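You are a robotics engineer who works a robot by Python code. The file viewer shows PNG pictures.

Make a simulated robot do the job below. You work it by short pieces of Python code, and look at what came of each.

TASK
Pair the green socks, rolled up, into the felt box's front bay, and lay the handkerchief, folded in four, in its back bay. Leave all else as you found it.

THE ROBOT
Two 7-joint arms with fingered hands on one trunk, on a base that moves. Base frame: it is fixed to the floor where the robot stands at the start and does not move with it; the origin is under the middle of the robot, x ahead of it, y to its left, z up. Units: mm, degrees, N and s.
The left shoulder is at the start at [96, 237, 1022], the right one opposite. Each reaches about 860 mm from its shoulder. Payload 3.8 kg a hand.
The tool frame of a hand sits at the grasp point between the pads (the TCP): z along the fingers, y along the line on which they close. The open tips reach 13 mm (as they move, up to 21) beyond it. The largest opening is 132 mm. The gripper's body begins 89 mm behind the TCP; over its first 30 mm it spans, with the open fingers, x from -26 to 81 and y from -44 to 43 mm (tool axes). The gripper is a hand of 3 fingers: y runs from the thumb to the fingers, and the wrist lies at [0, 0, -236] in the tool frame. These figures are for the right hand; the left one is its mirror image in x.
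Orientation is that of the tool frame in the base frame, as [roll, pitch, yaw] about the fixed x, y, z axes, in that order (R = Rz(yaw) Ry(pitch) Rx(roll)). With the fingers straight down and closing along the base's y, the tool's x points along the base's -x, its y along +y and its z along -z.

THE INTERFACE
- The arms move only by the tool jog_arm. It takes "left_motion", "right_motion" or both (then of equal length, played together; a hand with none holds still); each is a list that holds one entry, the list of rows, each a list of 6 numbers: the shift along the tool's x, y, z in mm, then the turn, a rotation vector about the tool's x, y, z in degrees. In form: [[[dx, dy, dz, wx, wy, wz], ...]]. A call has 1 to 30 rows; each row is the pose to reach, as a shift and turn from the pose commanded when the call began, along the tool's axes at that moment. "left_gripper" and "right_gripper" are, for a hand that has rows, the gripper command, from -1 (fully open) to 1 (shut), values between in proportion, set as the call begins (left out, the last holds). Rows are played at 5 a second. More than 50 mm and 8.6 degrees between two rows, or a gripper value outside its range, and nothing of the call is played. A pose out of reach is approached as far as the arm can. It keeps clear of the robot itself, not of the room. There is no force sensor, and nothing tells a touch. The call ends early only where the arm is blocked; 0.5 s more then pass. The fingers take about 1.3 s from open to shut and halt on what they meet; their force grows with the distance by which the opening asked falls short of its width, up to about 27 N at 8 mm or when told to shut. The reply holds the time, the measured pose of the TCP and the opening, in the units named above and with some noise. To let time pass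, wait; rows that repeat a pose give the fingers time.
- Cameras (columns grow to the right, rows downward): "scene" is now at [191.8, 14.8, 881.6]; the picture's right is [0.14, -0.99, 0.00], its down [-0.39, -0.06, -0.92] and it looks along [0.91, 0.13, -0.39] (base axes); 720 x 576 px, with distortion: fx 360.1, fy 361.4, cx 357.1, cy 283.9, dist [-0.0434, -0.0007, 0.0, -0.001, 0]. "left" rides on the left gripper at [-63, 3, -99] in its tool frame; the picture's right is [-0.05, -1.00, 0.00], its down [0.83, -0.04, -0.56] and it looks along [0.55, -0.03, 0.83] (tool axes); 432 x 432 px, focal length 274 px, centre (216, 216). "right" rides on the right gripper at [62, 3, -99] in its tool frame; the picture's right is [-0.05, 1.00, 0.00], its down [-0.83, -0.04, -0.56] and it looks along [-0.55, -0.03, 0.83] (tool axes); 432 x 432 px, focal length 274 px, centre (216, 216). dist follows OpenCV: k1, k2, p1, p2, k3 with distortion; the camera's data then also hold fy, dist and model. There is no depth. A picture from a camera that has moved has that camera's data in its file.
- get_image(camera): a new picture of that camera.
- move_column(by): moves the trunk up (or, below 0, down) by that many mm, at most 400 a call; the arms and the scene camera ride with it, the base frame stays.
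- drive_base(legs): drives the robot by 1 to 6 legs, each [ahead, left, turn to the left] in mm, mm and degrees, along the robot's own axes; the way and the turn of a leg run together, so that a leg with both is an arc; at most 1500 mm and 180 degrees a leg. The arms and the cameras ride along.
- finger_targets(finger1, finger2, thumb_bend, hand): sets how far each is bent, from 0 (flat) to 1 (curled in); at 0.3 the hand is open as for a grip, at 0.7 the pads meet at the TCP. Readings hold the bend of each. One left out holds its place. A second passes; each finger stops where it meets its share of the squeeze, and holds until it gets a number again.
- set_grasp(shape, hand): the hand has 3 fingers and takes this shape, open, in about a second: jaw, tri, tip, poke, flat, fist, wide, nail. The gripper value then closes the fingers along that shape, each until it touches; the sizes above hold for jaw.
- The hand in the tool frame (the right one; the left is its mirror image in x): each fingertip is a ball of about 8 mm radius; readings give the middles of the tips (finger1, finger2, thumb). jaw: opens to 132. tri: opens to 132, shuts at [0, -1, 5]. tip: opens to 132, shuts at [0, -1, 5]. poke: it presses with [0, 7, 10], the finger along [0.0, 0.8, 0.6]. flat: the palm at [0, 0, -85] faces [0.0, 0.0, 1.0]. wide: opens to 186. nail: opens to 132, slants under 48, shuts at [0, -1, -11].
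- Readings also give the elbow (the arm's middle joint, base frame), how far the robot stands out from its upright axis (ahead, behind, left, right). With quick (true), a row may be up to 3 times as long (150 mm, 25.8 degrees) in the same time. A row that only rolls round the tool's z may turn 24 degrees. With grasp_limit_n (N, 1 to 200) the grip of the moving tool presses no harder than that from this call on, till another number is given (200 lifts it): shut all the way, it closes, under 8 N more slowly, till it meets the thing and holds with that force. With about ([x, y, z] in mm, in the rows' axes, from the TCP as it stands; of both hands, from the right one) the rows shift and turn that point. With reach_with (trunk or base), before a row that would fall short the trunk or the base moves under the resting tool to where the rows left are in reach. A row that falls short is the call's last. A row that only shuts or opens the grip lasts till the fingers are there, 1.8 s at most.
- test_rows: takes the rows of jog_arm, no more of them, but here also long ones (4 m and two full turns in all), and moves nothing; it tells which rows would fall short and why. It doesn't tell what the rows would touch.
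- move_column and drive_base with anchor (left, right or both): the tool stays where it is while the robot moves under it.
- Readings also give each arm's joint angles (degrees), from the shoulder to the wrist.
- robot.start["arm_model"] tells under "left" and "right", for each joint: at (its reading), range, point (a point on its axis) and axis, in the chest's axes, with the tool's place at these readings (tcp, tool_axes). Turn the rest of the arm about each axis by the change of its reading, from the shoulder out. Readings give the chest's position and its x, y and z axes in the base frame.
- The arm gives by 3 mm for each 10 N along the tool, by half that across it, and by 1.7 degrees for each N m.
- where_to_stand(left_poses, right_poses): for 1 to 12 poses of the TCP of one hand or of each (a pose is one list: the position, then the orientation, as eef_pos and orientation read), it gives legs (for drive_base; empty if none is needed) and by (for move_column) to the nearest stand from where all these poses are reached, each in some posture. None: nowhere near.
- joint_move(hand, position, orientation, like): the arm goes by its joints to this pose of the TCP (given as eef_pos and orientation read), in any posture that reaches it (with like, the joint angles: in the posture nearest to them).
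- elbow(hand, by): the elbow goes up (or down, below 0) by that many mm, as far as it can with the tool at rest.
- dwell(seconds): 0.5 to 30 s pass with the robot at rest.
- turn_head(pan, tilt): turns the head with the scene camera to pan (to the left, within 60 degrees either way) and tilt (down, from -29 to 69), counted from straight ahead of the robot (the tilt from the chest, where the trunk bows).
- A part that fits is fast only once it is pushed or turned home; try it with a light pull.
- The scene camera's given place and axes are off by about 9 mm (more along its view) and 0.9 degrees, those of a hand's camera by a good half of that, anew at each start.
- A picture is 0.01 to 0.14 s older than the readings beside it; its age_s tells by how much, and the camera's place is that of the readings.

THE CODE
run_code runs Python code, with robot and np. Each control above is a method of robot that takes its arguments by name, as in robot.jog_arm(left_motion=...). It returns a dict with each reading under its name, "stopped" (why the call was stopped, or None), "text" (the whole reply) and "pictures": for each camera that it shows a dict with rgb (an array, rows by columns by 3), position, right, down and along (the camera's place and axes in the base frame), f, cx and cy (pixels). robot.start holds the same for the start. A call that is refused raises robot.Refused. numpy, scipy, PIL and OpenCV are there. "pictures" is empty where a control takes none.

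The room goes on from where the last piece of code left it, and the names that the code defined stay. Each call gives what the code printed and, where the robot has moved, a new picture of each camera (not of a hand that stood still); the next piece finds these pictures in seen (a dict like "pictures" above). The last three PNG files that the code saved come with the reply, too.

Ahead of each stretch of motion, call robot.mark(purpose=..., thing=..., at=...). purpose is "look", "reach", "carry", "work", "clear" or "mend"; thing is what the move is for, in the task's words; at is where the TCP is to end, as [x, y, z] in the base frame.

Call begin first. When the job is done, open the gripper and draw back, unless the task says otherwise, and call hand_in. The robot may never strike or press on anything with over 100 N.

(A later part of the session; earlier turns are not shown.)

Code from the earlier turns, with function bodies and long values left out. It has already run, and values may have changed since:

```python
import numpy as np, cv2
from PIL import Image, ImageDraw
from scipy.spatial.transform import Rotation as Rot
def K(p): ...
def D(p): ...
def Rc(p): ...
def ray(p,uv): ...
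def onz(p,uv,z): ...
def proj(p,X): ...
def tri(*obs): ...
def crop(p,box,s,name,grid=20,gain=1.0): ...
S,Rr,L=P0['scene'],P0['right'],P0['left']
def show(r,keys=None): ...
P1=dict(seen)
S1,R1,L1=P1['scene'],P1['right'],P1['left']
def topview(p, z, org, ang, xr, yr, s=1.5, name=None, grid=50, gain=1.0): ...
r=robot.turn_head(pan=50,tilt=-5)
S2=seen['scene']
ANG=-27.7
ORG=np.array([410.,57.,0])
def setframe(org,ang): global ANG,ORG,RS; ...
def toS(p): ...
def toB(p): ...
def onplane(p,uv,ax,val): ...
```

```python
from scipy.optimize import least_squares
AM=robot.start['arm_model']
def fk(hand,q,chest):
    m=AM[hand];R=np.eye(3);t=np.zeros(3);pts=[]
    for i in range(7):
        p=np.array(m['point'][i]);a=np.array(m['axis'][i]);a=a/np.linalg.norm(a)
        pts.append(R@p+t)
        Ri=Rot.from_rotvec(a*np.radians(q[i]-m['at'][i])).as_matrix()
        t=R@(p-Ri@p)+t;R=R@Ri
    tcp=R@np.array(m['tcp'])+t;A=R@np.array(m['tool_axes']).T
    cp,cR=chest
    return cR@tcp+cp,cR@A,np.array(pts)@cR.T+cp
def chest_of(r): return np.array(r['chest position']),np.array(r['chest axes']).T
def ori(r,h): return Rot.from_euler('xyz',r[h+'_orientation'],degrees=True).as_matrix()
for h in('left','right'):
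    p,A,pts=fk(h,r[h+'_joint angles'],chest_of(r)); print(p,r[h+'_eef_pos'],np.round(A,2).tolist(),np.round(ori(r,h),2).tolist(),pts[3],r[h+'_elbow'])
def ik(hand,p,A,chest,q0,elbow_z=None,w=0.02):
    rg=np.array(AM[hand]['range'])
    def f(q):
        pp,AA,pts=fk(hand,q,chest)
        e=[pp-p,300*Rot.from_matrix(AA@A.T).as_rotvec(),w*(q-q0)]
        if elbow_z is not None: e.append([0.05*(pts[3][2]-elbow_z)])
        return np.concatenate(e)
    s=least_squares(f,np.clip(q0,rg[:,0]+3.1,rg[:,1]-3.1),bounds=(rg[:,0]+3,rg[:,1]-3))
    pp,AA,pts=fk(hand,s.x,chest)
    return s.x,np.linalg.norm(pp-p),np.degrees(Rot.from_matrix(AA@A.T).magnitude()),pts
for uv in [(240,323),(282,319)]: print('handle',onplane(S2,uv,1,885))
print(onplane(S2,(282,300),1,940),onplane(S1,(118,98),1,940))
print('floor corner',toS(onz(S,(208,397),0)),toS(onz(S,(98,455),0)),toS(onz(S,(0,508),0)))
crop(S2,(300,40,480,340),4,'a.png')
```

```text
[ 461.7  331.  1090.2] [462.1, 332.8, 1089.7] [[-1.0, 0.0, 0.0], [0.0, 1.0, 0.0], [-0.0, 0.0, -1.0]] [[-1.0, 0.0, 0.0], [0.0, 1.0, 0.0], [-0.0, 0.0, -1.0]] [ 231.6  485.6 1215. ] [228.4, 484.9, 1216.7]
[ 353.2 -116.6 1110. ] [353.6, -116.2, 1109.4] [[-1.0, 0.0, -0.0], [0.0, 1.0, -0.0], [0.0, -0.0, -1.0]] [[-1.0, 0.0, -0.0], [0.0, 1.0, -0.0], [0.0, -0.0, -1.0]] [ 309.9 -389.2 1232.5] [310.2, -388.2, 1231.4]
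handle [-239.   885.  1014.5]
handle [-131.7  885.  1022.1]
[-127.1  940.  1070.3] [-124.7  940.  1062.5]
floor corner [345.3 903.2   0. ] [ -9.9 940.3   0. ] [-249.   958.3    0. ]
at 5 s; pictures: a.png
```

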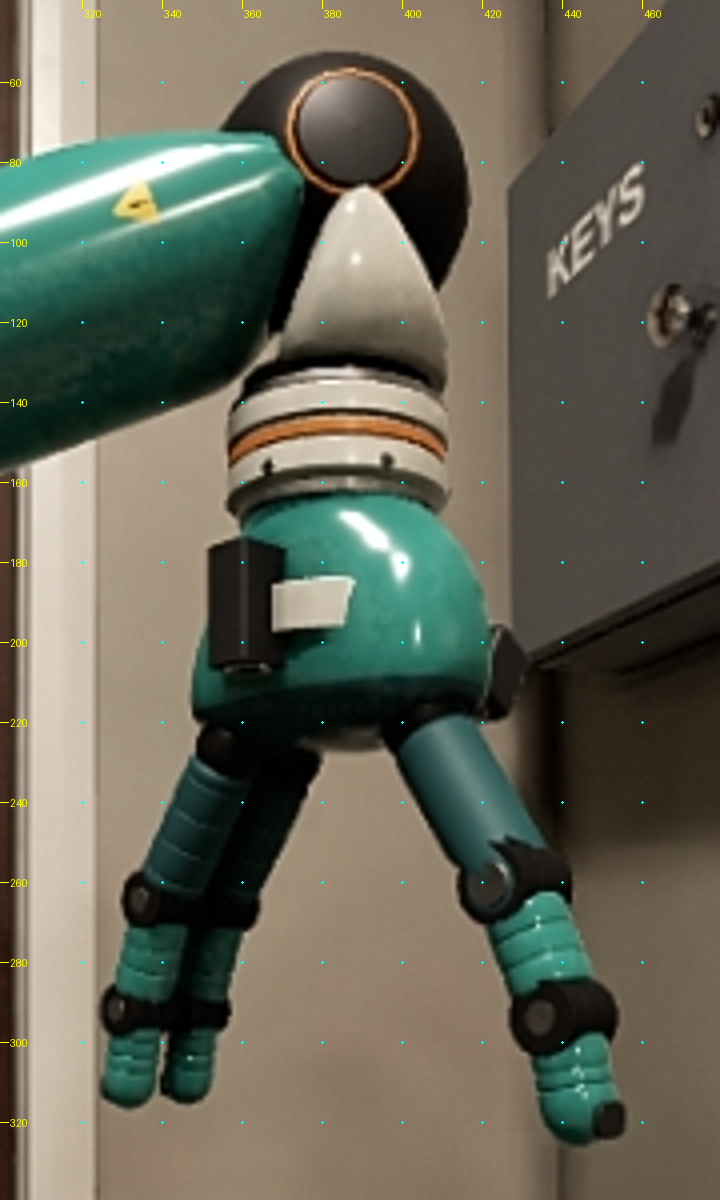

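```python
CH_UP=(np.array([-16.7,0,1182.2]),np.array([[0.9916,0,-0.1292],[0,1,0],[0.1292,0,0.9916]]).T)
CH_MID=(np.array([50.2,0,1025.3]),np.array([[0.8578,0,-0.514],[0,1,0],[0.514,0,0.8578]]).T)
def Rz(a): return Rot.from_euler('z',a,degrees=True).as_matrix()
def Rv(v,a): 
    v=np.array(v,float);return Rot.from_rotvec(v/np.linalg.norm(v)*np.radians(a)).as_matrix()
def chestS(st,ch=CH_UP):
    R=Rz(st[2]);return R@ch[0]+np.array([st[0],st[1],0]),R@ch[1]
def frame(z,y):
    z=np.array(z,float);z/=np.linalg.norm(z);y=np.array(y,float);y=y-z*(y@z);y/=np.linalg.norm(y)
    return np.array([np.cross(y,z),y,z]).T
qL=np.array(r['left_joint angles']);qR=np.array(r['right_joint angles'])
def tryp(h,st,p,A,q0,ez=None,ch=CH_UP):
    q,e,ea,pts=ik(h,np.array(p,float),A,chestS(st,ch),np.array(q0,float),ez)
    print(h,np.array(p),'err',round(e,1),round(ea,1),'q',q,'elbow',pts[3],'wrist',pts[5]);return q
for st in [(-260,400,0),(-250,440,0),(-270,400,10)]:
    print(st)
    q0=[40,20,-20,70,-90,90,120]
    for ez in (950,1050):
        tryp('left',st,(320,850,812),frame((.25,.15,-1),(0,-1,0)),q0,ez)
        tryp('left',st,(200,850,812),frame((0,.15,-1),(0,-1,0)),q0,ez)
        tryp('left',st,(50,620,812),frame((0,0,-1),(-.85,-.5,0)),q0,ez)
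    tryp('right',st,(190,610,812),frame((0,0.1,-1),(.85,.5,0)),qR)
    tryp('right',st,(50,610,812),frame((0,0.1,-1),(.85,.5,0)),qR)
```

```text
(-260, 400, 0)
left [320 850 812] err 0.1 0.0 q [  43.9   31.8    5.1   65.5 -161.    91.1   85.8] elbow [-28.8 781.4 984. ] wrist [ 263.1  815.9 1038.9]
left [200 850 812] err 0.0 0.0 q [  32.1   36.1    3.8   85.2 -154.3  111.8   90. ] elbow [-86.2 815.1 958.8] wrist [ 199.9  814.9 1045.8]
left [ 50 620 812] err 0.0 0.0 q [  24.8   43.   -28.1  127.8 -129.4  112.    86.2] elbow [-128.3  840.9  954.3] wrist [  50.   620.  1048.4]
left [320 850 812] err 0.0 0.0 q [  48.5   51.4  -30.6   65.7 -129.9   78.6  103.7] elbow [ -33.6  850.5 1050.3] wrist [ 263.2  816.  1038.9]
left [200 850 812] err 0.0 0.0 q [  37.5   59.6  -27.6   85.5 -122.8   94.5  109.9] elbow [ -88.6  893.2 1050. ] wrist [ 200.   814.9 1045.8]
left [ 50 620 812] err 0.0 0.0 q [  40.2   60.1  -49.9  128.6 -117.7   92.6   99.3] elbow [ -82.1  888.3 1048.6] wrist [  50.   620.  1048.4]
right [190 610 812] err 0.1 0.0 q [ 89.3 -15.5 -71.6  26.   78.7 -74.2  27.4] elbow [  13.4  353.5 1110.7] wrist [ 189.9  586.4 1047.2]
right [ 50 610 812] err 0.0 0.0 q [ 77.1  -5.3 -72.9  73.8  63.5 -84.5  61.2] elbow [  31.5  288.2 1059. ] wrist [  49.9  586.5 1047.2]
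(-250, 440, 0)
left [320 850 812] err 0.0 0.0 q [  41.6   29.9    1.8   73.  -161.    94.6   91.5] elbow [-27.7 813.5 969.8] wrist [ 263.2  816.  1038.9]
left [200 850 812] err 0.0 0.0 q [  31.1   39.3   -4.8   91.5 -146.6  112.   101.2] elbow [-82.9 867.1 963.9] wrist [ 199.9  814.9 1045.8]
left [ 50 620 812] err 0.0 0.0 q [  29.6   40.8  -36.   128.9 -129.6  112.    94.6] elbow [-94.2 864.5 954.3] wrist [  50.   620.  1048.4]
left [320 850 812] err 0.0 0.0 q [  48.2   52.   -34.7   73.5 -129.5   80.3  111.9] elbow [ -25.7  892.2 1049.6] wrist [ 263.2  816.  1038.9]
left [200 850 812] err 0.0 0.0 q [  38.3   59.5  -31.3   91.9 -121.9   95.6  117.6] elbow [ -75.6  931.1 1049.6] wrist [ 200.   814.9 1045.8]
left [ 50 620 812] err 0.0 0.0 q [  47.    55.8  -58.   129.7 -118.4   92.7  107.8] elbow [ -40.8  904.9 1048.1] wrist [  50.   620.  1048.4]
right [190 610 812] err 0.0 0.0 q [ 82.8  -2.2 -71.1  51.7  72.7 -78.1  38.3] elbow [  58.3  321.5 1090.9] wrist [ 189.9  586.5 1047.2]
right [ 50 610 812] err 0.0 0.0 q [ 72.2   1.1 -71.9  85.7  60.5 -88.5  64.1] elbow [  47.5  287.5 1039.9] wrist [  49.9  586.5 1047.1]
(-270, 400, 10)
left [320 850 812] err 0.3 0.0 q [  60.5   24.4   -4.9   43.  -161.    80.8   83.3] elbow [ -31.4  761.9 1035.1] wrist [ 262.7  815.8 1038.9]
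left [200 850 812] err 0.1 0.0 q [  46.3   27.    -2.9   70.3 -161.   107.3   84.7] elbow [-90.3 787.6 979. ] wrist [ 199.9  814.9 1045.8]
left [ 50 620 812] err 0.0 0.0 q [  35.9   35.5  -35.5  117.7 -130.6  112.    79.8] elbow [-151.5  820.2  954.7] wrist [  50.   620.  1048.4]
left [320 850 812] err 0.0 0.0 q [  62.6   31.9  -26.4   42.9 -141.6   76.7   90.8] elbow [ -34.1  788.7 1055.4] wrist [ 263.2  815.9 1038.9]
left [200 850 812] err 0.0 0.0 q [  53.5   46.7  -37.6   70.7 -126.6   93.8  103.2] elbow [ -95.7  859.8 1050.2] wrist [ 200.   814.9 1045.8]
left [ 50 620 812] err 0.0 0.0 q [  52.4   50.5  -58.1  118.4 -116.2   92.5   92.9] elbow [-111.3  871.8 1048.4] wrist [  50.   620.  1048.4]
right [190 610 812] err 0.0 0.0 q [ 82.6   1.8 -69.7  47.6  73.5 -77.2  40.1] elbow [  66.8  318.1 1094.7] wrist [ 189.9  586.5 1047.2]
right [ 50 610 812] err 0.0 0.0 q [ 72.8   4.3 -69.5  81.2  61.2 -87.1  66.6] elbow [  60.   287.6 1046.6] wrist [  49.9  586.5 1047.1]
at 5 s; pictures: none, as the robot has not moved
```

```python
ST=(-245,345,8)
st0=(toS([0.7,0,0])[0],toS([0.7,0,0])[1],-ANG)
pre=np.array([150,720,935.]);Apre=frame((.25,.05,-1),(0,-1,0))
for ez in (950,1000,1050):
    qpre=tryp('left',ST,pre,Apre,[40,30,-20,90,-140,100,100],ez)
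qpre=tryp('left',ST,pre,Apre,[40,30,-20,90,-140,100,100],1050)
tryp('left',ST,(320,850,812),frame((.25,.1,-1),(0,-1,0)),qpre)
tryp('right',ST,(190,610,812),frame((-.1,0.2,-1),(.85,.5,0)),qR)
tryp('right',ST,(50,610,812),frame((-.1,0.2,-1),(.85,.5,0)),qR)
Rst=Rz(ST[2]); prel=Rst.T@(pre-np.array([ST[0],ST[1],0]));Arel=Rst.T@Apre
print('rel',prel,Rot.from_matrix(Arel).as_euler('xyz',degrees=True),'now in shelf frame',toS(prel))
# joint interpolation
for t in np.linspace(0,1,6):
    p,A,pts=fk('left',qL+(qpre-qL)*t,CH_UP);print(t,toS(p),toS(pts[3]))
d=toB([ST[0],ST[1],0]);print('target base',d,ST[2]+ANG)
```

```text
left [150. 720. 935.] err 0.2 0.0 q [  35.4   50.3   -9.1  116.6 -125.2  112.   119.7] elbow [-135.   832.1 1014.2] wrist [  92.6  708.6 1163.9]
left [150. 720. 935.] err 0.0 0.0 q [  35.4   50.4   -9.1  116.6 -125.1  112.   119.8] elbow [-134.8  832.2 1014.5] wrist [  92.7  708.6 1164. ]
left [150. 720. 935.] err 0.0 0.0 q [  37.4   58.   -15.8  116.7 -119.1  104.9  124.5] elbow [-140.9  855.1 1048.4] wrist [  92.7  708.6 1164.1]
left [150. 720. 935.] err 0.0 0.0 q [  37.4   58.   -15.8  116.7 -119.1  104.9  124.5] elbow [-140.9  855.1 1048.4] wrist [  92.7  708.6 1164.1]
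left [320 850 812] err 0.0 0.0 q [  57.6   42.7  -28.4   47.3 -130.1   75.3   86.9] elbow [ -31.9  780.3 1059.1] wrist [ 262.9  827.2 1040.3]
right [190 610 812] err 0.1 0.0 q [ 88.4 -14.  -67.6  20.2  84.1 -72.1  25.6] elbow [  38.4  330.4 1109.9] wrist [ 212.9  563.8 1042.7]
right [ 50 610 812] err 0.0 0.0 q [ 75.4  -3.9 -69.5  70.   66.5 -79.2  62.1] elbow [  62.2  265.2 1053.2] wrist [  73.   563.8 1042.6]
rel [443.3 316.4 935. ] [-177.2  -14.    -8. ] now in shelf frame [-91.  245.2 935. ]
0.0 [ -82.2  267.2 1089.5] [-357.7  297.2 1214.5]
0.2 [ -77.8  262.5 1051. ] [-358.5  298.  1181.2]
0.4 [ -76.2  257.1 1015.8] [-364.3  296.3 1146.9]
0.6000000000000001 [-77.8 251.7 984.4] [-374.9  292.  1112.8]
0.8 [-82.6 247.4 957.4] [-390.4  284.7 1079.6]
1.0 [-91.  245.2 935. ] [-410.5  274.3 1048.4]
target base [353.4 476.3   0. ] -19.7
at 5 s; pictures: none, as the robot has not moved
```

```python
ST=(-240,345,8)
pre=np.array([200,725,975.]);Apre=frame((np.sin(np.radians(38)),.08,-np.cos(np.radians(38))),(0,1,0))
for ez in (900,950,1000):
    qpre=tryp('left',ST,pre,Apre,[30,20,-20,100,-140,100,-30],ez)
qpre=tryp('left',ST,pre,Apre,[30,20,-20,100,-140,100,-30],950)
Rst=Rz(ST[2]); prel=Rst.T@(pre-np.array([ST[0],ST[1],0]));Arel=Rst.T@Apre
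print('rel',prel,Rot.from_matrix(Arel).as_euler('xyz',degrees=True),'now in shelf frame',toS(prel))
for t in np.linspace(0,1,6):
    p,A,pts=fk('left',qL+(qpre-qL)*t,CH_UP);print(t,toS(p),toS(pts[3]))
d=toB([ST[0],ST[1],0]);print('target base',d,ST[2]+ANG)
g=robot.get_image(camera='scene');print(g.keys())
```

```text
left [200. 725. 975.] err 0.0 0.0 q [  31.    20.3   13.7  125.5 -159.8  112.   -88.9] elbow [-117.8  708.1  916.6] wrist [  54.9  706.1 1160.7]
left [200. 725. 975.] err 0.0 0.0 q [  28.6   36.8    4.   125.3 -146.7  103.9  -72.1] elbow [-144.6  784.7  952.3] wrist [  54.9  706.1 1160.7]
left [200. 725. 975.] err 0.0 0.0 q [  28.6   50.4   -4.3  125.3 -138.4   95.   -60.4] elbow [-161.1  836.2 1000. ] wrist [  54.9  706.1 1160.7]
left [200. 725. 975.] err 0.0 0.0 q [  28.6   36.8    4.   125.3 -146.7  103.9  -72.1] elbow [-144.6  784.7  952.3] wrist [  54.9  706.1 1160.7]
rel [488.6 315.1 975. ] [175.4  38.  172. ] now in shelf frame [-50.4 265.  975. ]
0.0 [ -82.2  267.2 1089.5] [-357.7  297.2 1214.5]
0.2 [ -54.   250.7 1049.5] [-343.7  293.4 1163.4]
0.4 [ -32.6  236.2 1019.1] [-340.7  283.  1108.2]
0.6000000000000001 [-21.4 230.3 998.7] [-348.8  265.  1052.4]
0.8 [-25.2 239.3 985.6] [-367.4  239.1  999.3]
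1.0 [-50.4 265.  975. ] [-395.   205.   952.3]
target base [357.9 474.    0. ] -19.7
dict_keys(['stopped', 'text', 'taken', 'pictures'])
at 5 s; pictures: none, as the robot has not moved
```

```python
qpre=tryp('left',ST,pre,Apre,[30,20,-20,100,-140,100,-30],928)
def eul(A): return [float(x) for x in Rot.from_matrix(A).as_euler('xyz',degrees=True)]
robot.mark(purpose='reach',thing='the green socks',at=[float(x) for x in toB(pre)])
r=robot.joint_move(hand='left',position=[float(x) for x in prel],orientation=eul(Arel),like=[float(x) for x in qpre])
print(r['stopped'],r['left_eef_pos'],r['left_joint angles'],r['left_elbow'],r['stands out'])
if r['stopped'] is None and r['stands out'][2]<480:
    th=ST[2]+ANG; dd=toB([ST[0],ST[1],0])-np.array([0.7,0,0]); h=np.radians(th/2)
    v=Rz(-th/2)@dd*(h/np.sin(h))
    r=robot.drive_base(legs=[[float(v[0]),float(v[1]),float(th)]]); show(r)
    r=robot.turn_head(pan=35,tilt=38)
    print(toS(r['robot x, y, heading'][:2]+[0]),r['head pan, tilt'])
```

```text
left [200. 725. 975.] err 0.0 0.0 q [  29.4   29.4    8.3  125.4 -152.2  108.   -79.3] elbow [-133.4  751.8  933. ] wrist [  54.9  706.1 1160.7]
None [488.9, 314.6, 974.6] [29.2, 54.4, -6.7, 125.3, -136.0, 92.2, -57.5] [145.3, 488.3, 1017.8] [519.0, 280.0, 568.0, 460.0]
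at 7 s; pictures: scene, left
```

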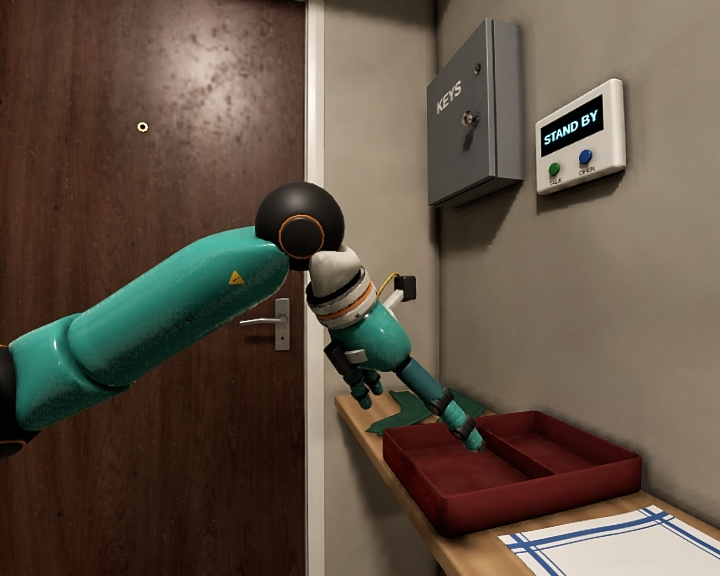

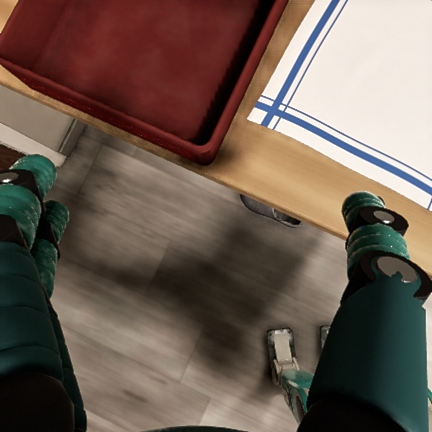

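```python
P3=dict(seen)
r=robot.elbow(hand='left',by=-85)
print(r['stopped'],r['left_eef_pos'],r['left_joint angles'],r['left_elbow'],r['stands out'])
if r['stands out'][2]<490:
    th=ST[2]+ANG; dd=toB([ST[0],ST[1],0])-np.array([0.7,0,0]); h=np.radians(th/2)
    v=Rz(-th/2)@dd*(h/np.sin(h))
    r=robot.drive_base(legs=[[float(v[0]),float(v[1]),float(th)]]); show(r)
    r=robot.turn_head(pan=35,tilt=38)
    print(toS(r['robot x, y, heading'][:2]+[0]),r['head pan, tilt'])
else: show(r)
```

```text
None [487.6, 315.5, 974.7] [29.1, 30.8, 7.4, 125.5, -151.3, 107.3, -77.8] [163.6, 394.1, 934.2] [518.0, 280.0, 465.0, 460.0]
clock: 13.6
left_eef_pos: [924.6, 606.7, 975.5]
left_orientation: [175.3, 38.0, 152.7]
left_width: 132.0
left_shape: jaw
left_bend: [0.3, 0.3, 0.3]
left_fingertips: [[-11.6, 74.3, 4.7], [11.4, 74.0, 4.4], [0.2, -75.0, 3.3]]
left_joint angles: [29.1, 30.8, 7.4, 125.5, -151.3, 107.3, -77.7]
left_elbow: [642.6, 792.5, 937.4]
right_eef_pos: [653.9, 244.9, 1110.7]
right_orientation: [-179.9, 0.1, 160.6]
right_width: 131.9
right_shape: jaw
right_bend: [0.3, 0.3, 0.3]
right_fingertips: [[12.6, 74.1, 5.7], [-12.6, 74.6, 5.0], [0.4, -74.6, 4.1]]
right_joint angles: [90.7, 52.0, -46.3, 115.9, 105.7, -111.2, -3.0]
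right_elbow: [521.7, 1.9, 1232.8]
trunk travel left (down, up): [-480.0, 2.0]
robot x, y, heading: [361.0, 468.9, -19.2]
stands out: [518.0, 280.0, 465.0, 460.0]
chest position: [342.4, 477.0, 1182.7]
chest axes: [[0.9355, -0.3291, -0.1286], [0.3318, 0.9433, 0.0003], [0.1213, -0.043, 0.9917]]
head pan, tilt: [45.8, 0.0]
[-234.9  341.9    0. ] [35.0, 38.0]
at 15 s; pictures: scene, right, left
```

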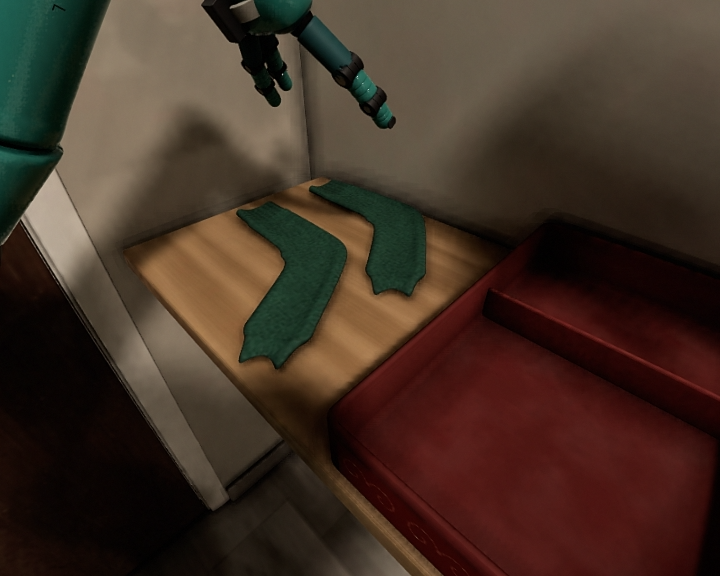

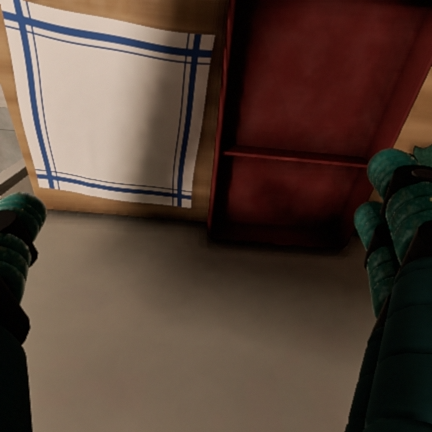

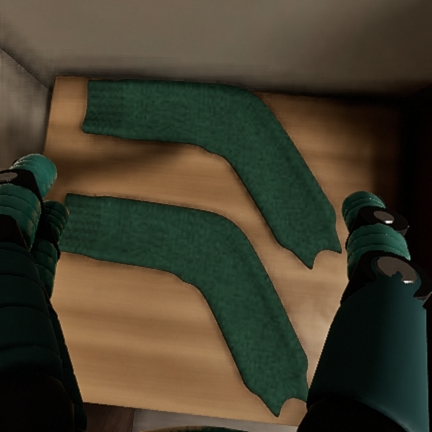

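```python
P4=dict(seen);S4,L4,R4=P4['scene'],P4['left'],P4['right']
crop(S4,(200,160,460,390),5,'a.png',gain=1.6)
crop(L4,(30,50,380,432),3,'b.png',gain=1.6)
a=topview(S4,798,ORG,ANG,(-30,400),(480,950),1.5,gain=1.4);b=topview(L4,798,ORG,ANG,(-30,400),(480,950),1.5,gain=1.4)
def hcat(ims,name):
    W=sum(i.width for i in ims);H=max(i.height for i in ims);o=Image.new('RGB',(W,H));x=0
    for i in ims:o.paste(i,(x,0));x+=i.width
    o.save(name)
hcat([a,b],'c.png')
```

```text
at 15 s; pictures: a.png, b.png, c.png
```

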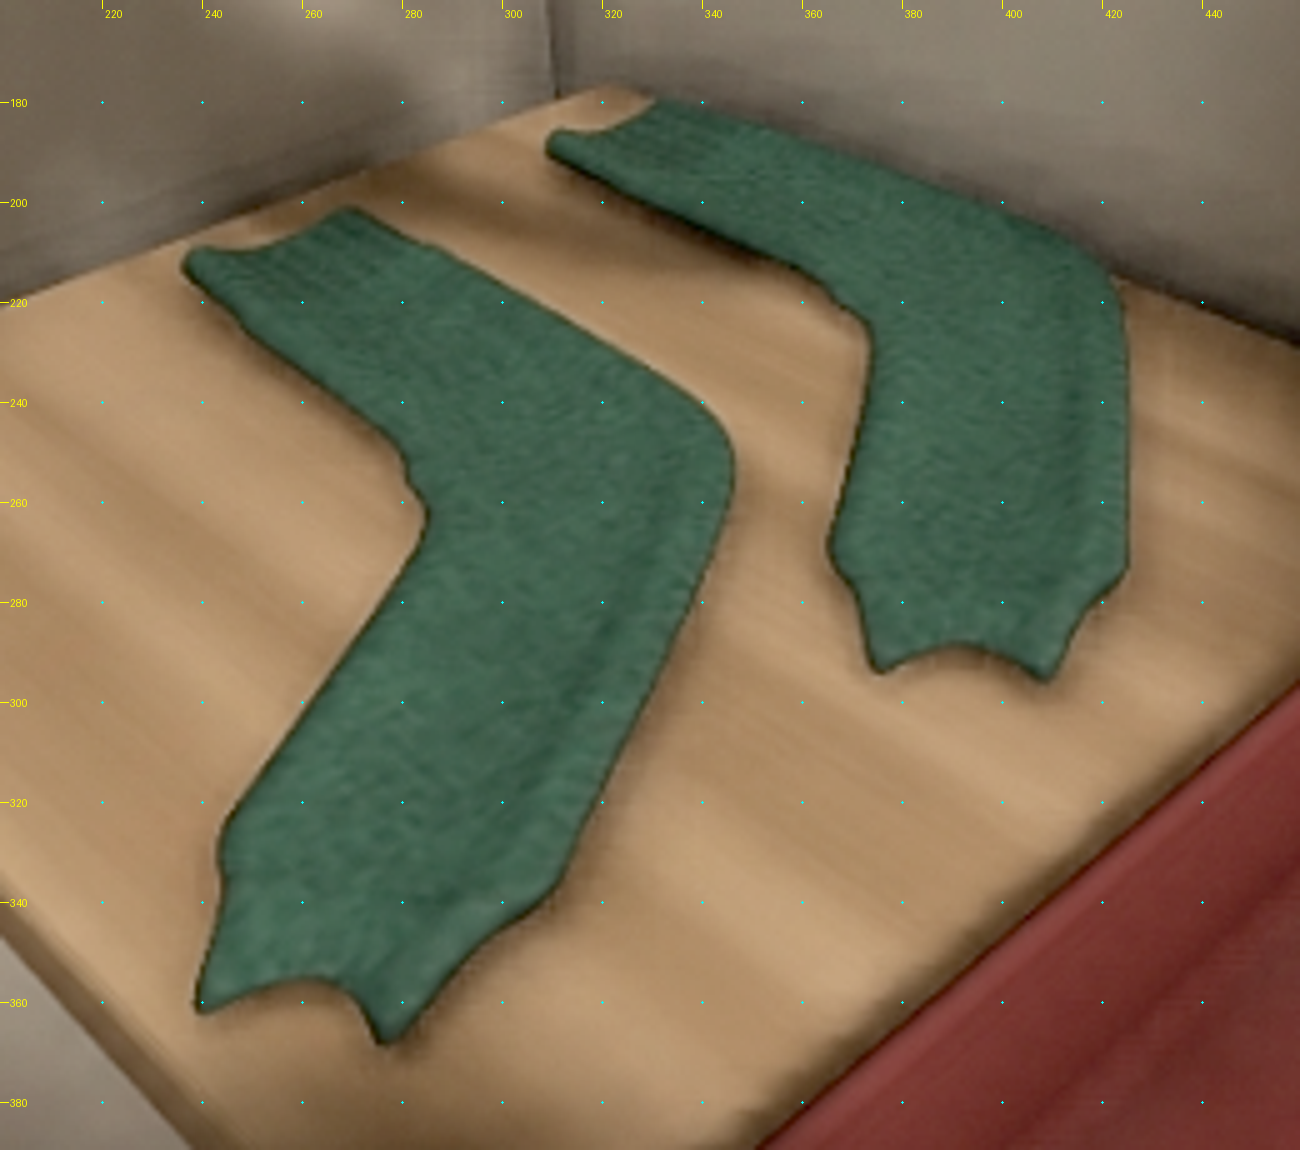

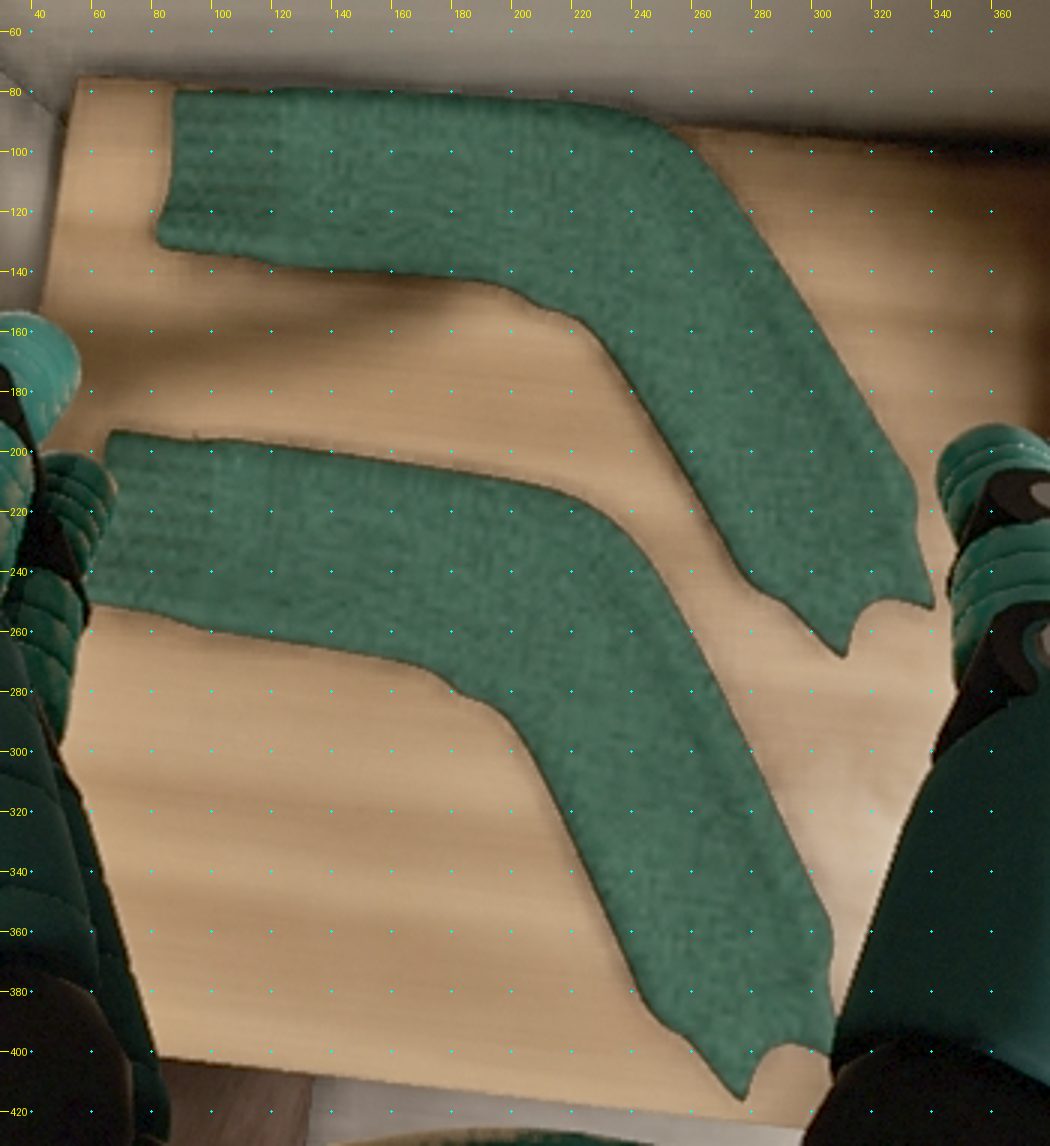

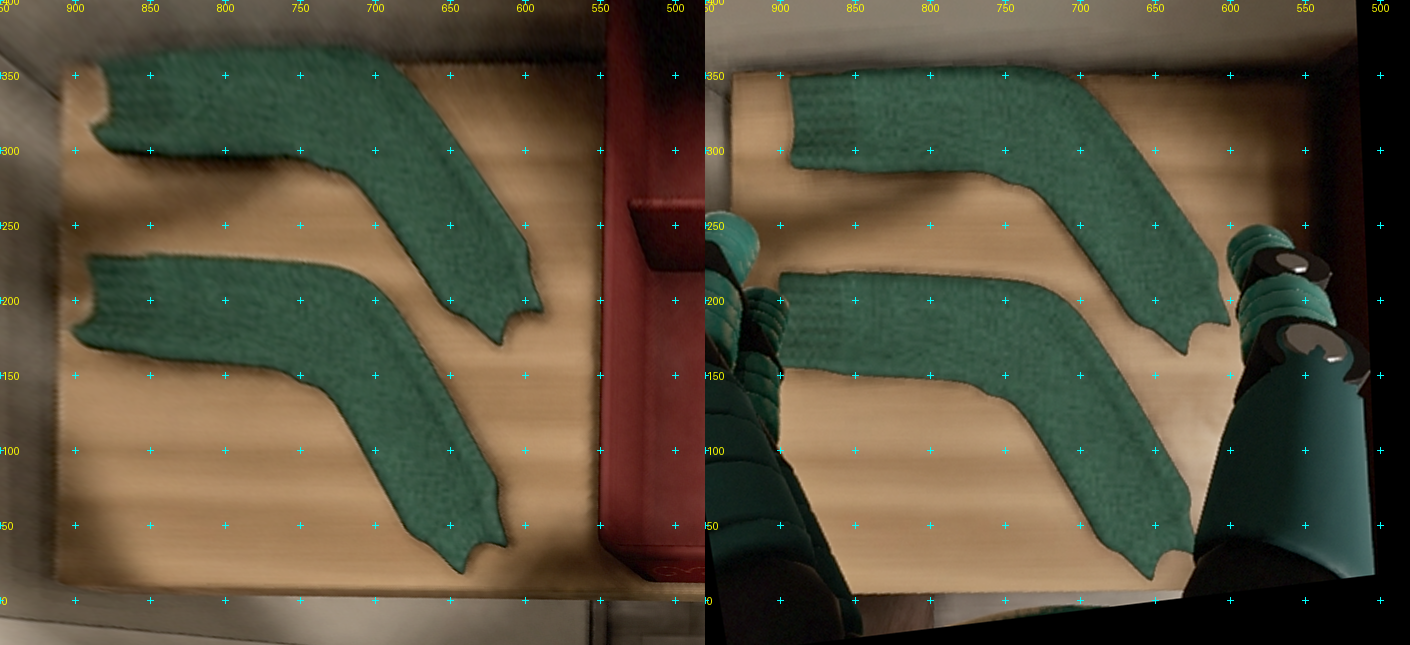

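```python
L3,S3=P3['left'],P3['scene']
def tiles(lst,name,half=14,s=10,ncol=5,gain=1.3):
    ims=[]
    for p,uv,lab in lst:
        x,y=int(round(uv[0])),int(round(uv[1]))
        rgb=(255*(p['rgb']/255.)**(1/gain)).astype(np.uint8)
        im=Image.fromarray(rgb).crop((x-half,y-half,x+half,y+half)).resize((2*half*s,2*half*s),Image.BICUBIC)
        d=ImageDraw.Draw(im);cx,cy=(uv[0]-x+half+.5)*s,(uv[1]-y+half+.5)*s
        d.line([(cx-8,cy),(cx+8,cy)],fill=(255,0,0));d.line([(cx,cy-8),(cx,cy+8)],fill=(255,0,0))
        d.text((2,2),f'{lab} {uv[0]:.1f},{uv[1]:.1f}',fill=(255,255,0));ims.append(im)
    w=2*half*s;o=Image.new('RGB',(w*ncol,w*((len(ims)+ncol-1)//ncol)))
    for i,im in enumerate(ims):o.paste(im,((i%ncol)*w,(i//ncol)*w))
    o.save(name)
PICS=dict(S=S,Rr=Rr,L=L,S1=S1,R1=R1,L1=L1,S2=S2,S3=S3,L3=L3,S4=S4,L4=L4,R4=R4)
OBS={
'xFR':{'S':(357,230),'S1':(487,382),'R1':(328.5,179.5),'L1':(419,69)},
'xBR':{'S':(462,200),'Rr':(268,333.5),'S1':(600,324.5),'R1':(256,263),'R4':(49,177)},
'xBL':{'S':(345,187),'S1':(481,267),'R1':(335.5,296.5),'S2':(658,516),'R4':(180,196)},
'xFL':{'S':(234,205),'S1':(380,297),'S2':(524,545),'L3':(274,110),'R4':(194,54)},
}
tiles([(PICS[k],uv,n+' '+k) for n,o in OBS.items() for k,uv in o.items()],'a.png')
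OBS2={'t1':{'S4':(239.5,361.5),'L4':(277,416)},'t3':{'S4':(375.5,293.5),'L4':(310.5,268)},'t4':{'S4':(408.5,295.5),'L4':(340.5,252)},
'cBL':{'S4':(320,176.5),'L4':(55.5,75.5)},'cFL':{'S4':(123,249),'S1':(207,208),'S2':(335,397),'S':(17,185)},
'cFR':{'S1':(468.5,458),'R1':(335,118.5),'S':(344.5,268.5),'L1':(392,141)},
'hFL':{'S1':(358.5,295),'S2':(497,536),'L3':(247,119),'R4':(215,35)}}
tiles([(PICS[k],uv,n+' '+k) for n,o in OBS2.items() for k,uv in o.items()],'b.png')
```

```text
at 15 s; pictures: a.png, b.png
```

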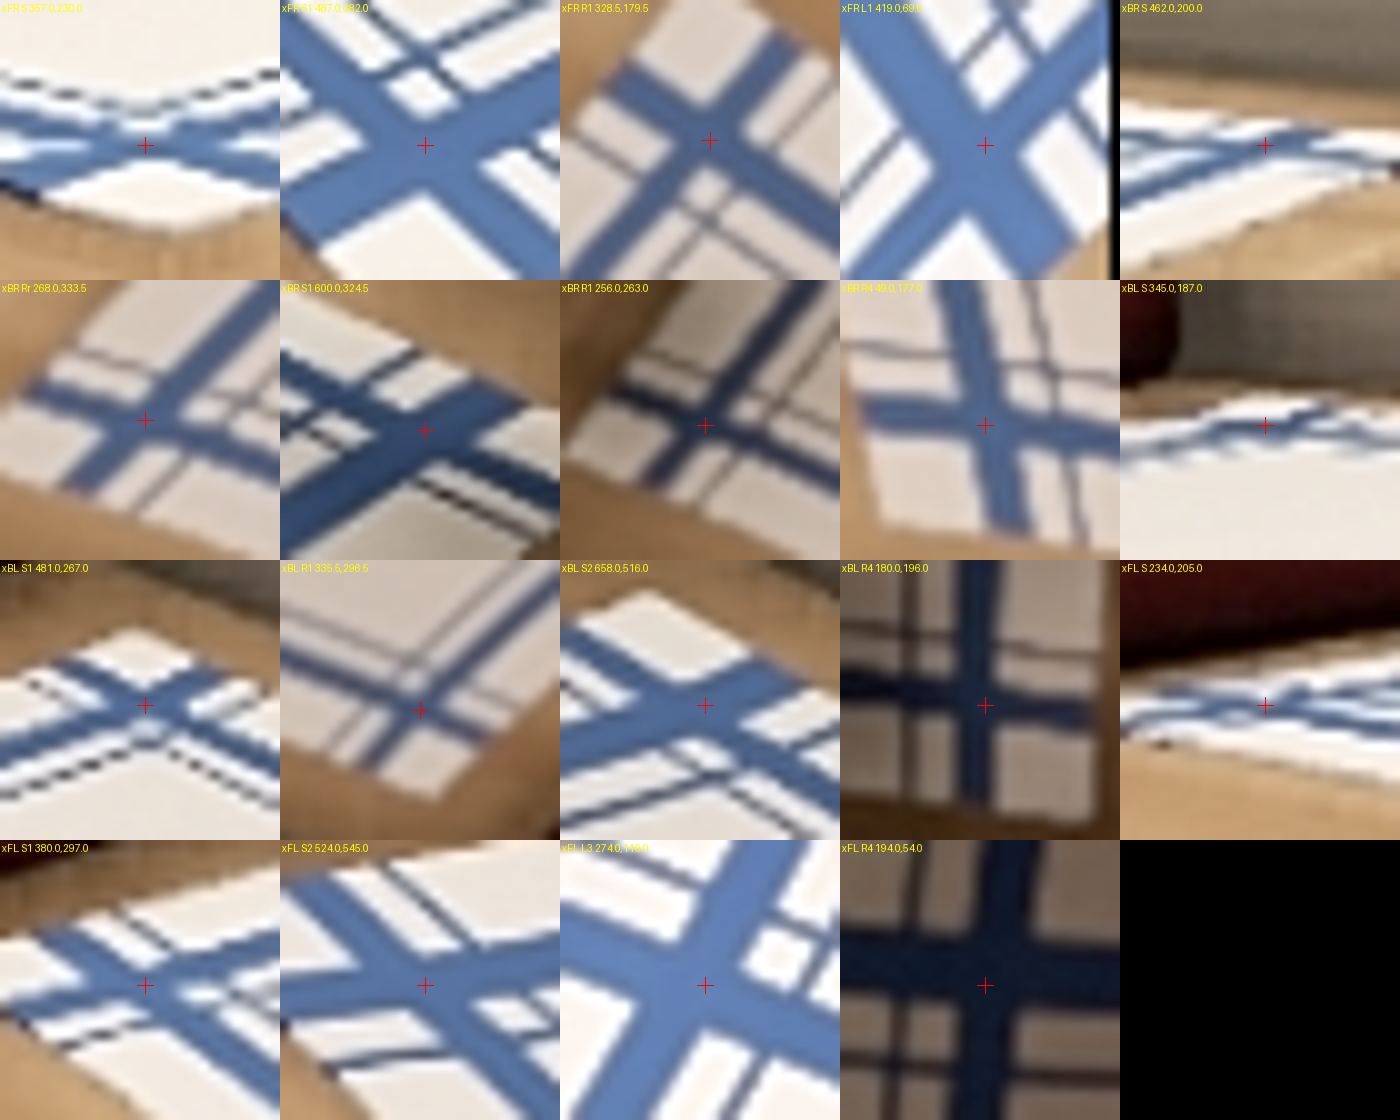

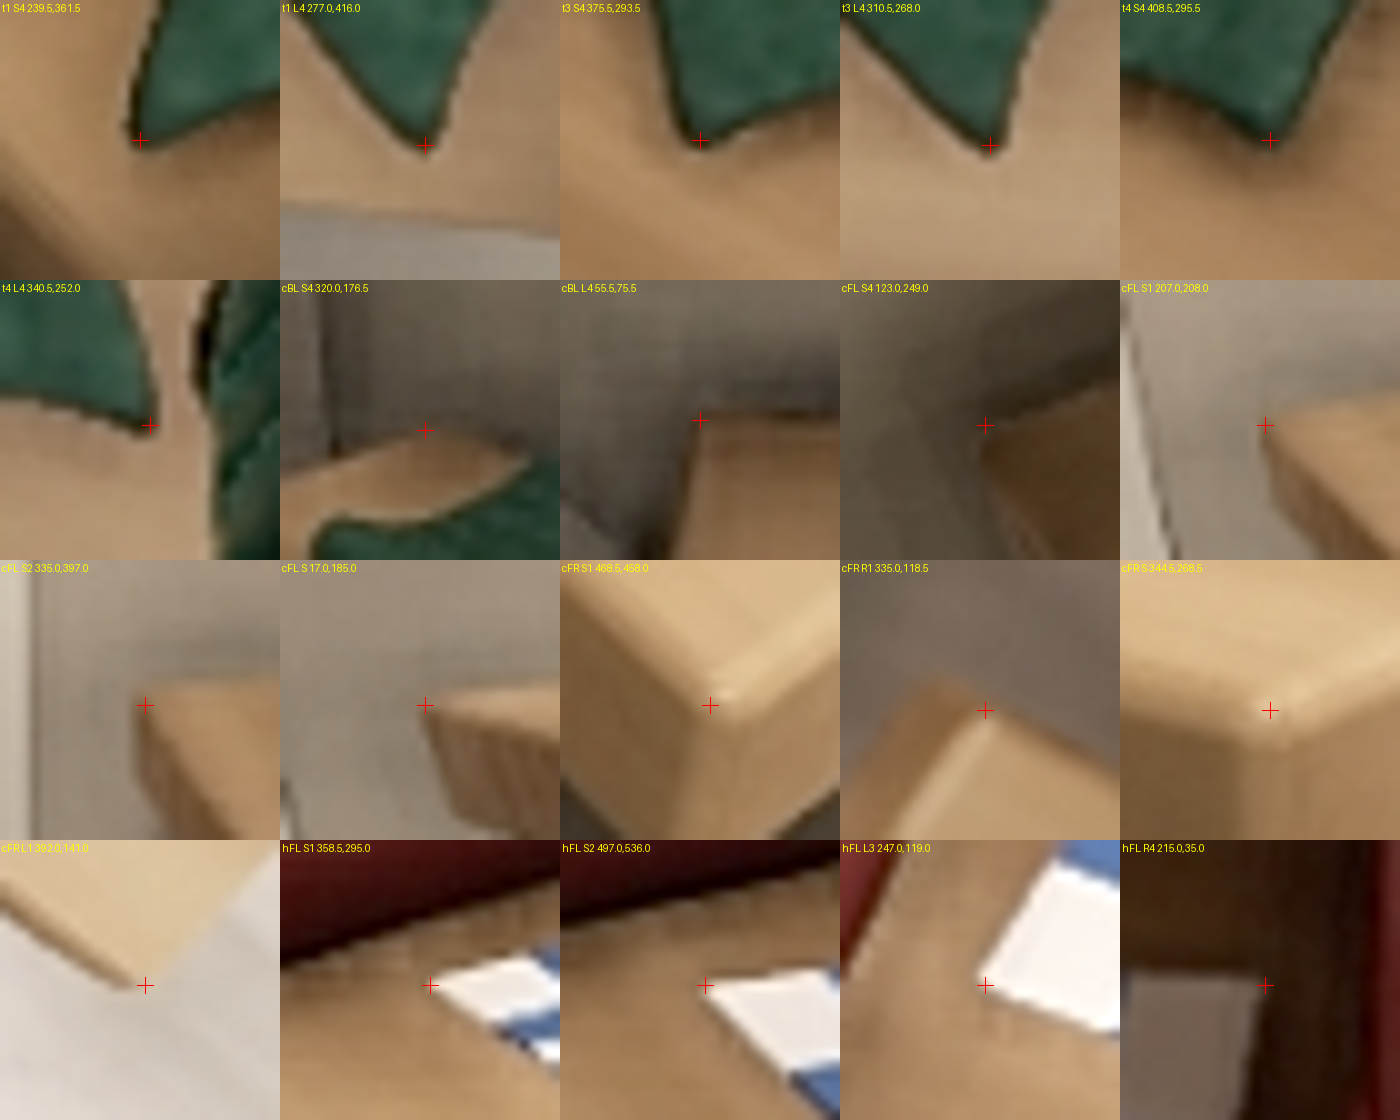

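```python
def tipsW(pos,rpy,tips):
    A=Rot.from_euler('xyz',rpy,degrees=True).as_matrix();return np.array(pos)+np.array(tips)@A.T
TL=[[-11.6,74.3,4.7],[11.4,74.0,4.4],[0.2,-75.0,3.3]];TR=[[12.6,74.1,5.7],[-12.6,74.6,5.0],[0.4,-74.6,4.1]]
r4=r
KN={'S':tipsW([461.7,330.9,936.2],[180,0,179.9],TL),'S1':tipsW([461.9,332.3,1089],[179.9,-.1,179.9],TL),'S2':tipsW([462,332.4,1089.7],[180,0,179.9],TL),
'S3':tipsW([488.9,314.6,974.6],[175.4,38,172],TL),'S4':tipsW(r['left_eef_pos'],r['left_orientation'],TL),'L4':tipsW(r['left_eef_pos'],r['left_orientation'],TL),'R4':tipsW(r['right_eef_pos'],r['right_orientation'],TR)}
lst=[];lst2=[]
for k,X in KN.items():
    for i,uv in enumerate(proj(PICS[k],X)):
        if 0<uv[0]<720 and 0<uv[1]<576: (lst if k[0]=='S' else lst2).append((PICS[k],uv,f'{k} {i}'))
tiles(lst,'a.png',half=20,s=7)
tiles(lst2,'b.png',half=40,s=5,ncol=3)
```

```text
at 15 s; pictures: a.png, b.png
```

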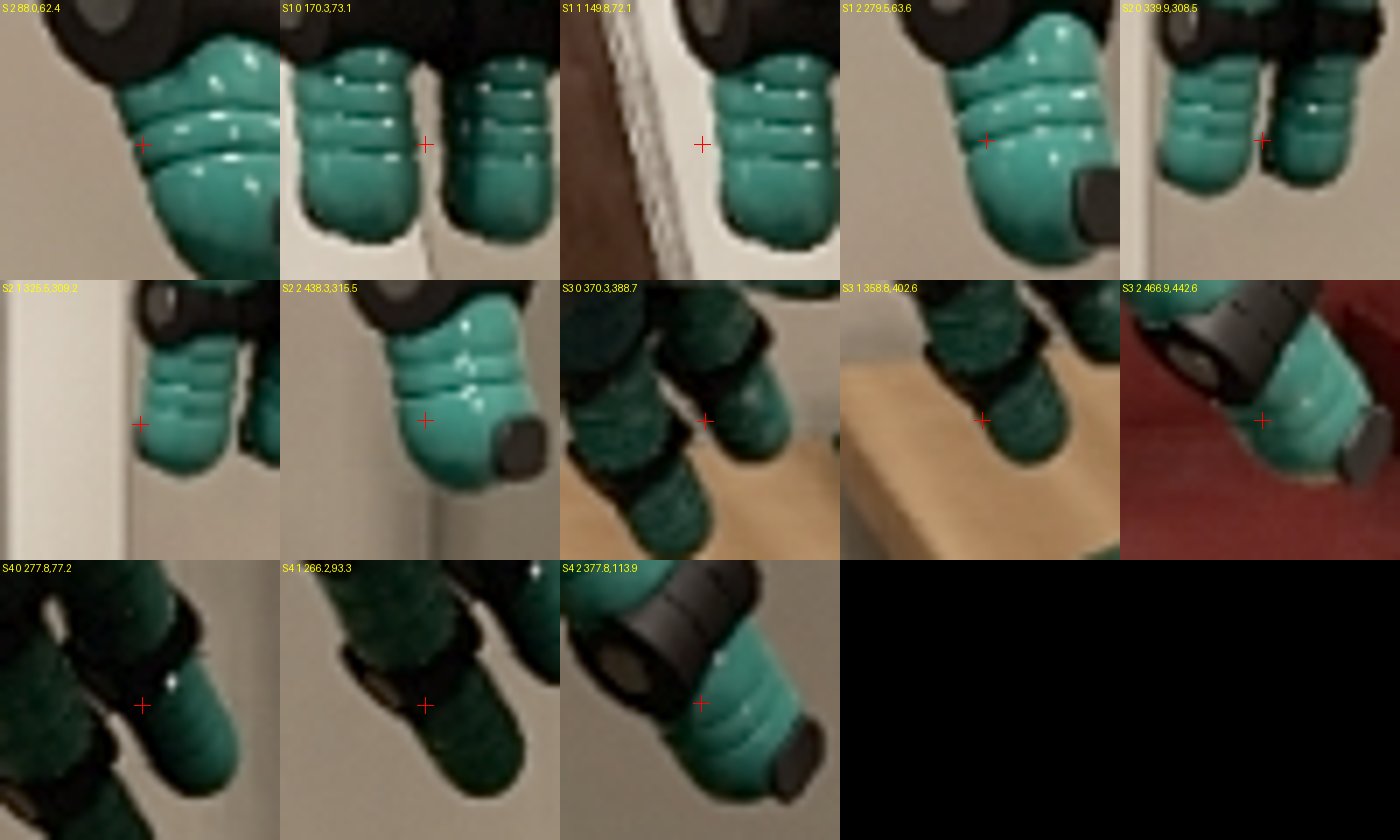

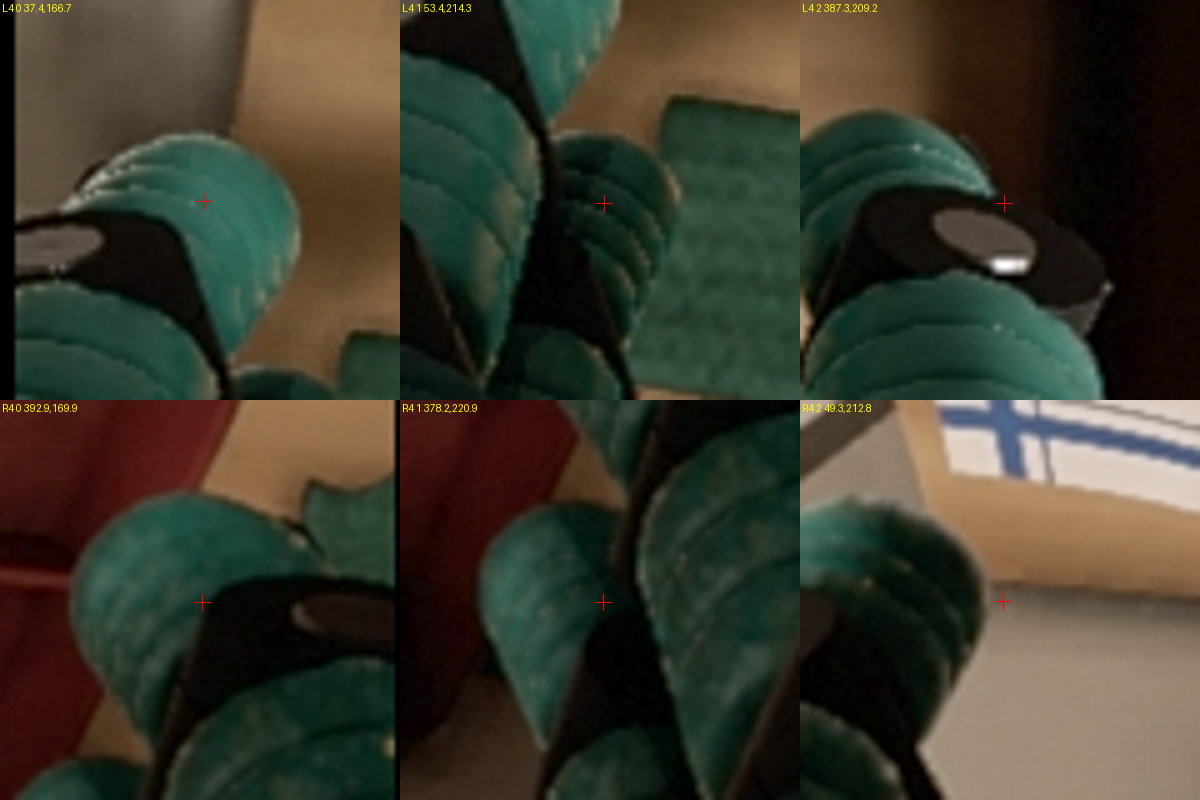

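```python
OBS={
'xFR':{'S':(356.8,229.6),'S1':(487,382.8),'R1':(328.3,179.5),'L1':(418,70.6)},
'xBR':{'S':(462,200),'Rr':(267.7,334),'S1':(599.8,324.5),'R1':(256,263),'R4':(49.6,176.5)},
'xBL':{'S':(345,187),'S1':(480.6,267),'R1':(335.5,296.3),'S2':(658.3,516.6),'R4':(179,195.8)},
'xFL':{'S':(234,205),'S1':(380.2,296.9),'S2':(524,544.5),'L3':(273,109),'R4':(195.5,52.5)},
't1':{'S4':(239.5,361.5),'L4':(277,416)},'t3':{'S4':(375.5,293.5),'L4':(310.5,268)},'t4':{'S4':(408.5,295.5),'L4':(340.3,252)},
'cBL':{'S4':(320,176.5),'L4':(55.5,75.0)},'cFL':{'S4':(122.7,251),'S1':(207,208.3),'S2':(334.5,396.3),'S':(16.7,185.3)},
'cFR':{'S1':(470,459),'R1':(335,118.5),'S':(344.3,269.5),'L1':(392.3,141)},
'cBR':{'S1':(647,323),'R1':(226,277),'S':(502,198.5),'Rr':(229.5,348)},
'hFL':{'S1':(358.5,295),'S2':(496.7,536),'L3':(246.3,119),'R4':(214.7,34.2)}}
KOBS=[('S1',0,(180.6,79.6),1),('S1',1,(161.1,79.1),1),('S1',2,(288.5,70.5),1),('S2',0,(346.2,309.2),1),('S2',1,(331.6,310.1),1),('S2',2,(444,316.6),1),
('S3',0,(377,389.3),1),('S3',1,(365.5,403.3),1),('S3',2,(474.9,443.7),1),('S4',0,(285.5,84.3),1),('S4',1,(274.3,100.3),1),('S4',2,(384.2,119.5),1),('S',2,(103,72.5),2),
('L4',0,(35.6,171.5),3),('L4',1,(51,216.3),3),('L4',2,(362.5,209.2),3),('R4',0,(390,169.5),3),('R4',1,(372.6,217.5),3),('R4',2,(23,212.6),3)]
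def corr(p,e):
    q=dict(p);R=Rc(p);q['position']=np.array(p['position'])+R@e[:3];R2=R@Rot.from_rotvec(np.radians(e[3:6])).as_matrix()
    q['right'],q['down'],q['along']=R2.T;return q
def runBA(OBS,KOBS,flat=('cBL','cFL','cFR','cBR'),verbose=True):
    names=list(OBS);X0=[tri(*[(PICS[k],uv) for k,uv in OBS[n].items()])[0] for n in names]
    pk=list(PICS);ci={'S':0,'L':1,'R':2}
    def f(x):
        E=x[:18].reshape(3,6);zs=x[18];J=x[19:19+6*len(pk)].reshape(-1,6);X=x[19+6*len(pk):].reshape(-1,3)
        C={k:corr(PICS[k],E[ci[k[0]]]+J[i]) for i,k in enumerate(pk)};res=[]
        for n,Xn in zip(names,X):
            for k,uv in OBS[n].items(): res+=list((proj(C[k],Xn)[0]-uv)/(1.0 if n[0]=='c' else 0.5))
            if n in flat: res.append((Xn[2]-zs+1)/1.0)
            if n[0] in 'xh': res.append((Xn[2]-zs-2)/1.5)
        for k,i,uv,s in KOBS: res+=list((proj(C[k],KN[k][i])[0]-uv)/s)
        res+=list(E[0]/[5,5,8,.6,.6,.6])+list(E[1]/[3,3,6,.4,.4,.4])+list(E[2]/[3,3,6,.4,.4,.4])+list((J/[.6,.6,.6,.08,.08,.08]).ravel())
        return np.array(res)
    s=least_squares(f,np.concatenate([np.zeros(18),[797],np.zeros(6*len(pk)),np.ravel(X0)]))
    x=s.x;E=x[:18].reshape(3,6);X=x[19+6*len(pk):].reshape(-1,3)
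    cov=np.linalg.inv(s.jac.T@s.jac)
    if verbose:
        print('rms',np.sqrt(np.mean(s.fun**2)),'zs',x[18],'+-',np.sqrt(cov[18,18]));print(np.round(E,2).tolist())
        for n,Xn in zip(names,X):print(n,Xn,toS(Xn))
        for k,i,uv,s_ in KOBS: print(k,i,proj(corr(PICS[k],E[ci[k[0]]]),KN[k][i])[0]-uv,end='; ')
    return E,x[18],dict(zip(names,X))
E,ZS,PT=runBA(OBS,KOBS)
```

```text
rms 0.5110871308114745 zs 800.0498022140175 +- 0.8631035538855607
[[-1.66, 2.31, -4.83, 0.6, -0.84, 0.18], [4.54, 0.04, -9.58, 0.0, 0.62, 0.36], [5.38, -0.08, 7.31, -0.22, 0.3, 0.02]]
xFR [502.6  65.6 802.1] [ 78.   50.6 802.1]
xBR [680.1 -46.5 802.3] [287.2  33.9 802.3]
xBL [790.1 129.7 802.1] [302.7 241.1 802.1]
xFL [613.3 241.  802.2] [ 94.4 257.4 802.2]
t1 [719.4 622.8 803.3] [ 10.9 644.8 803.3]
t3 [843.2 530.5 803.3] [163.5 620.6 803.3]
t4 [847.  495.3 805.1] [183.2 591.2 805.1]
cBL [1156.7  712.5  799.2] [356.4 927.5 799.2]
cFL [846.  877.9 799. ] [  4.4 929.5 799. ]
cFR [408.2  59.5 798.5] [ -2.8   1.4 798.5]
cBR [ 720.1 -106.2  799.1] [350.4  -0.3 799.1]
hFL [604.1 271.6 802.4] [ 72.1 280.3 802.4]
S1 0 [0.4 0.6]; S1 1 [0.1 0.4]; S1 2 [-0.6 -0.4]; S2 0 [0.6 1. ]; S2 1 [1.  0.8]; S2 2 [ 0.6 -0.4]; S3 0 [0.1 0.6]; S3 1 [0.3 0.3]; S3 2 [-1.2 -1.1]; S4 0 [-0.1 -1.1]; S4 1 [-0.2 -1.3]; S4 2 [-0.3 -1.3]; S 2 [-0.2 -1.9]; L4 0 [ 1.1 -0.2]; L4 1 [ 0.7 -1. ]; L4 2 [-1.1 -0.4]; R4 0 [-0.8 -3.6]; R4 1 [1.3 2.8]; R4 2 [ 0.8 -0.8];
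at 15 s; pictures: none, as the robot has not moved
```

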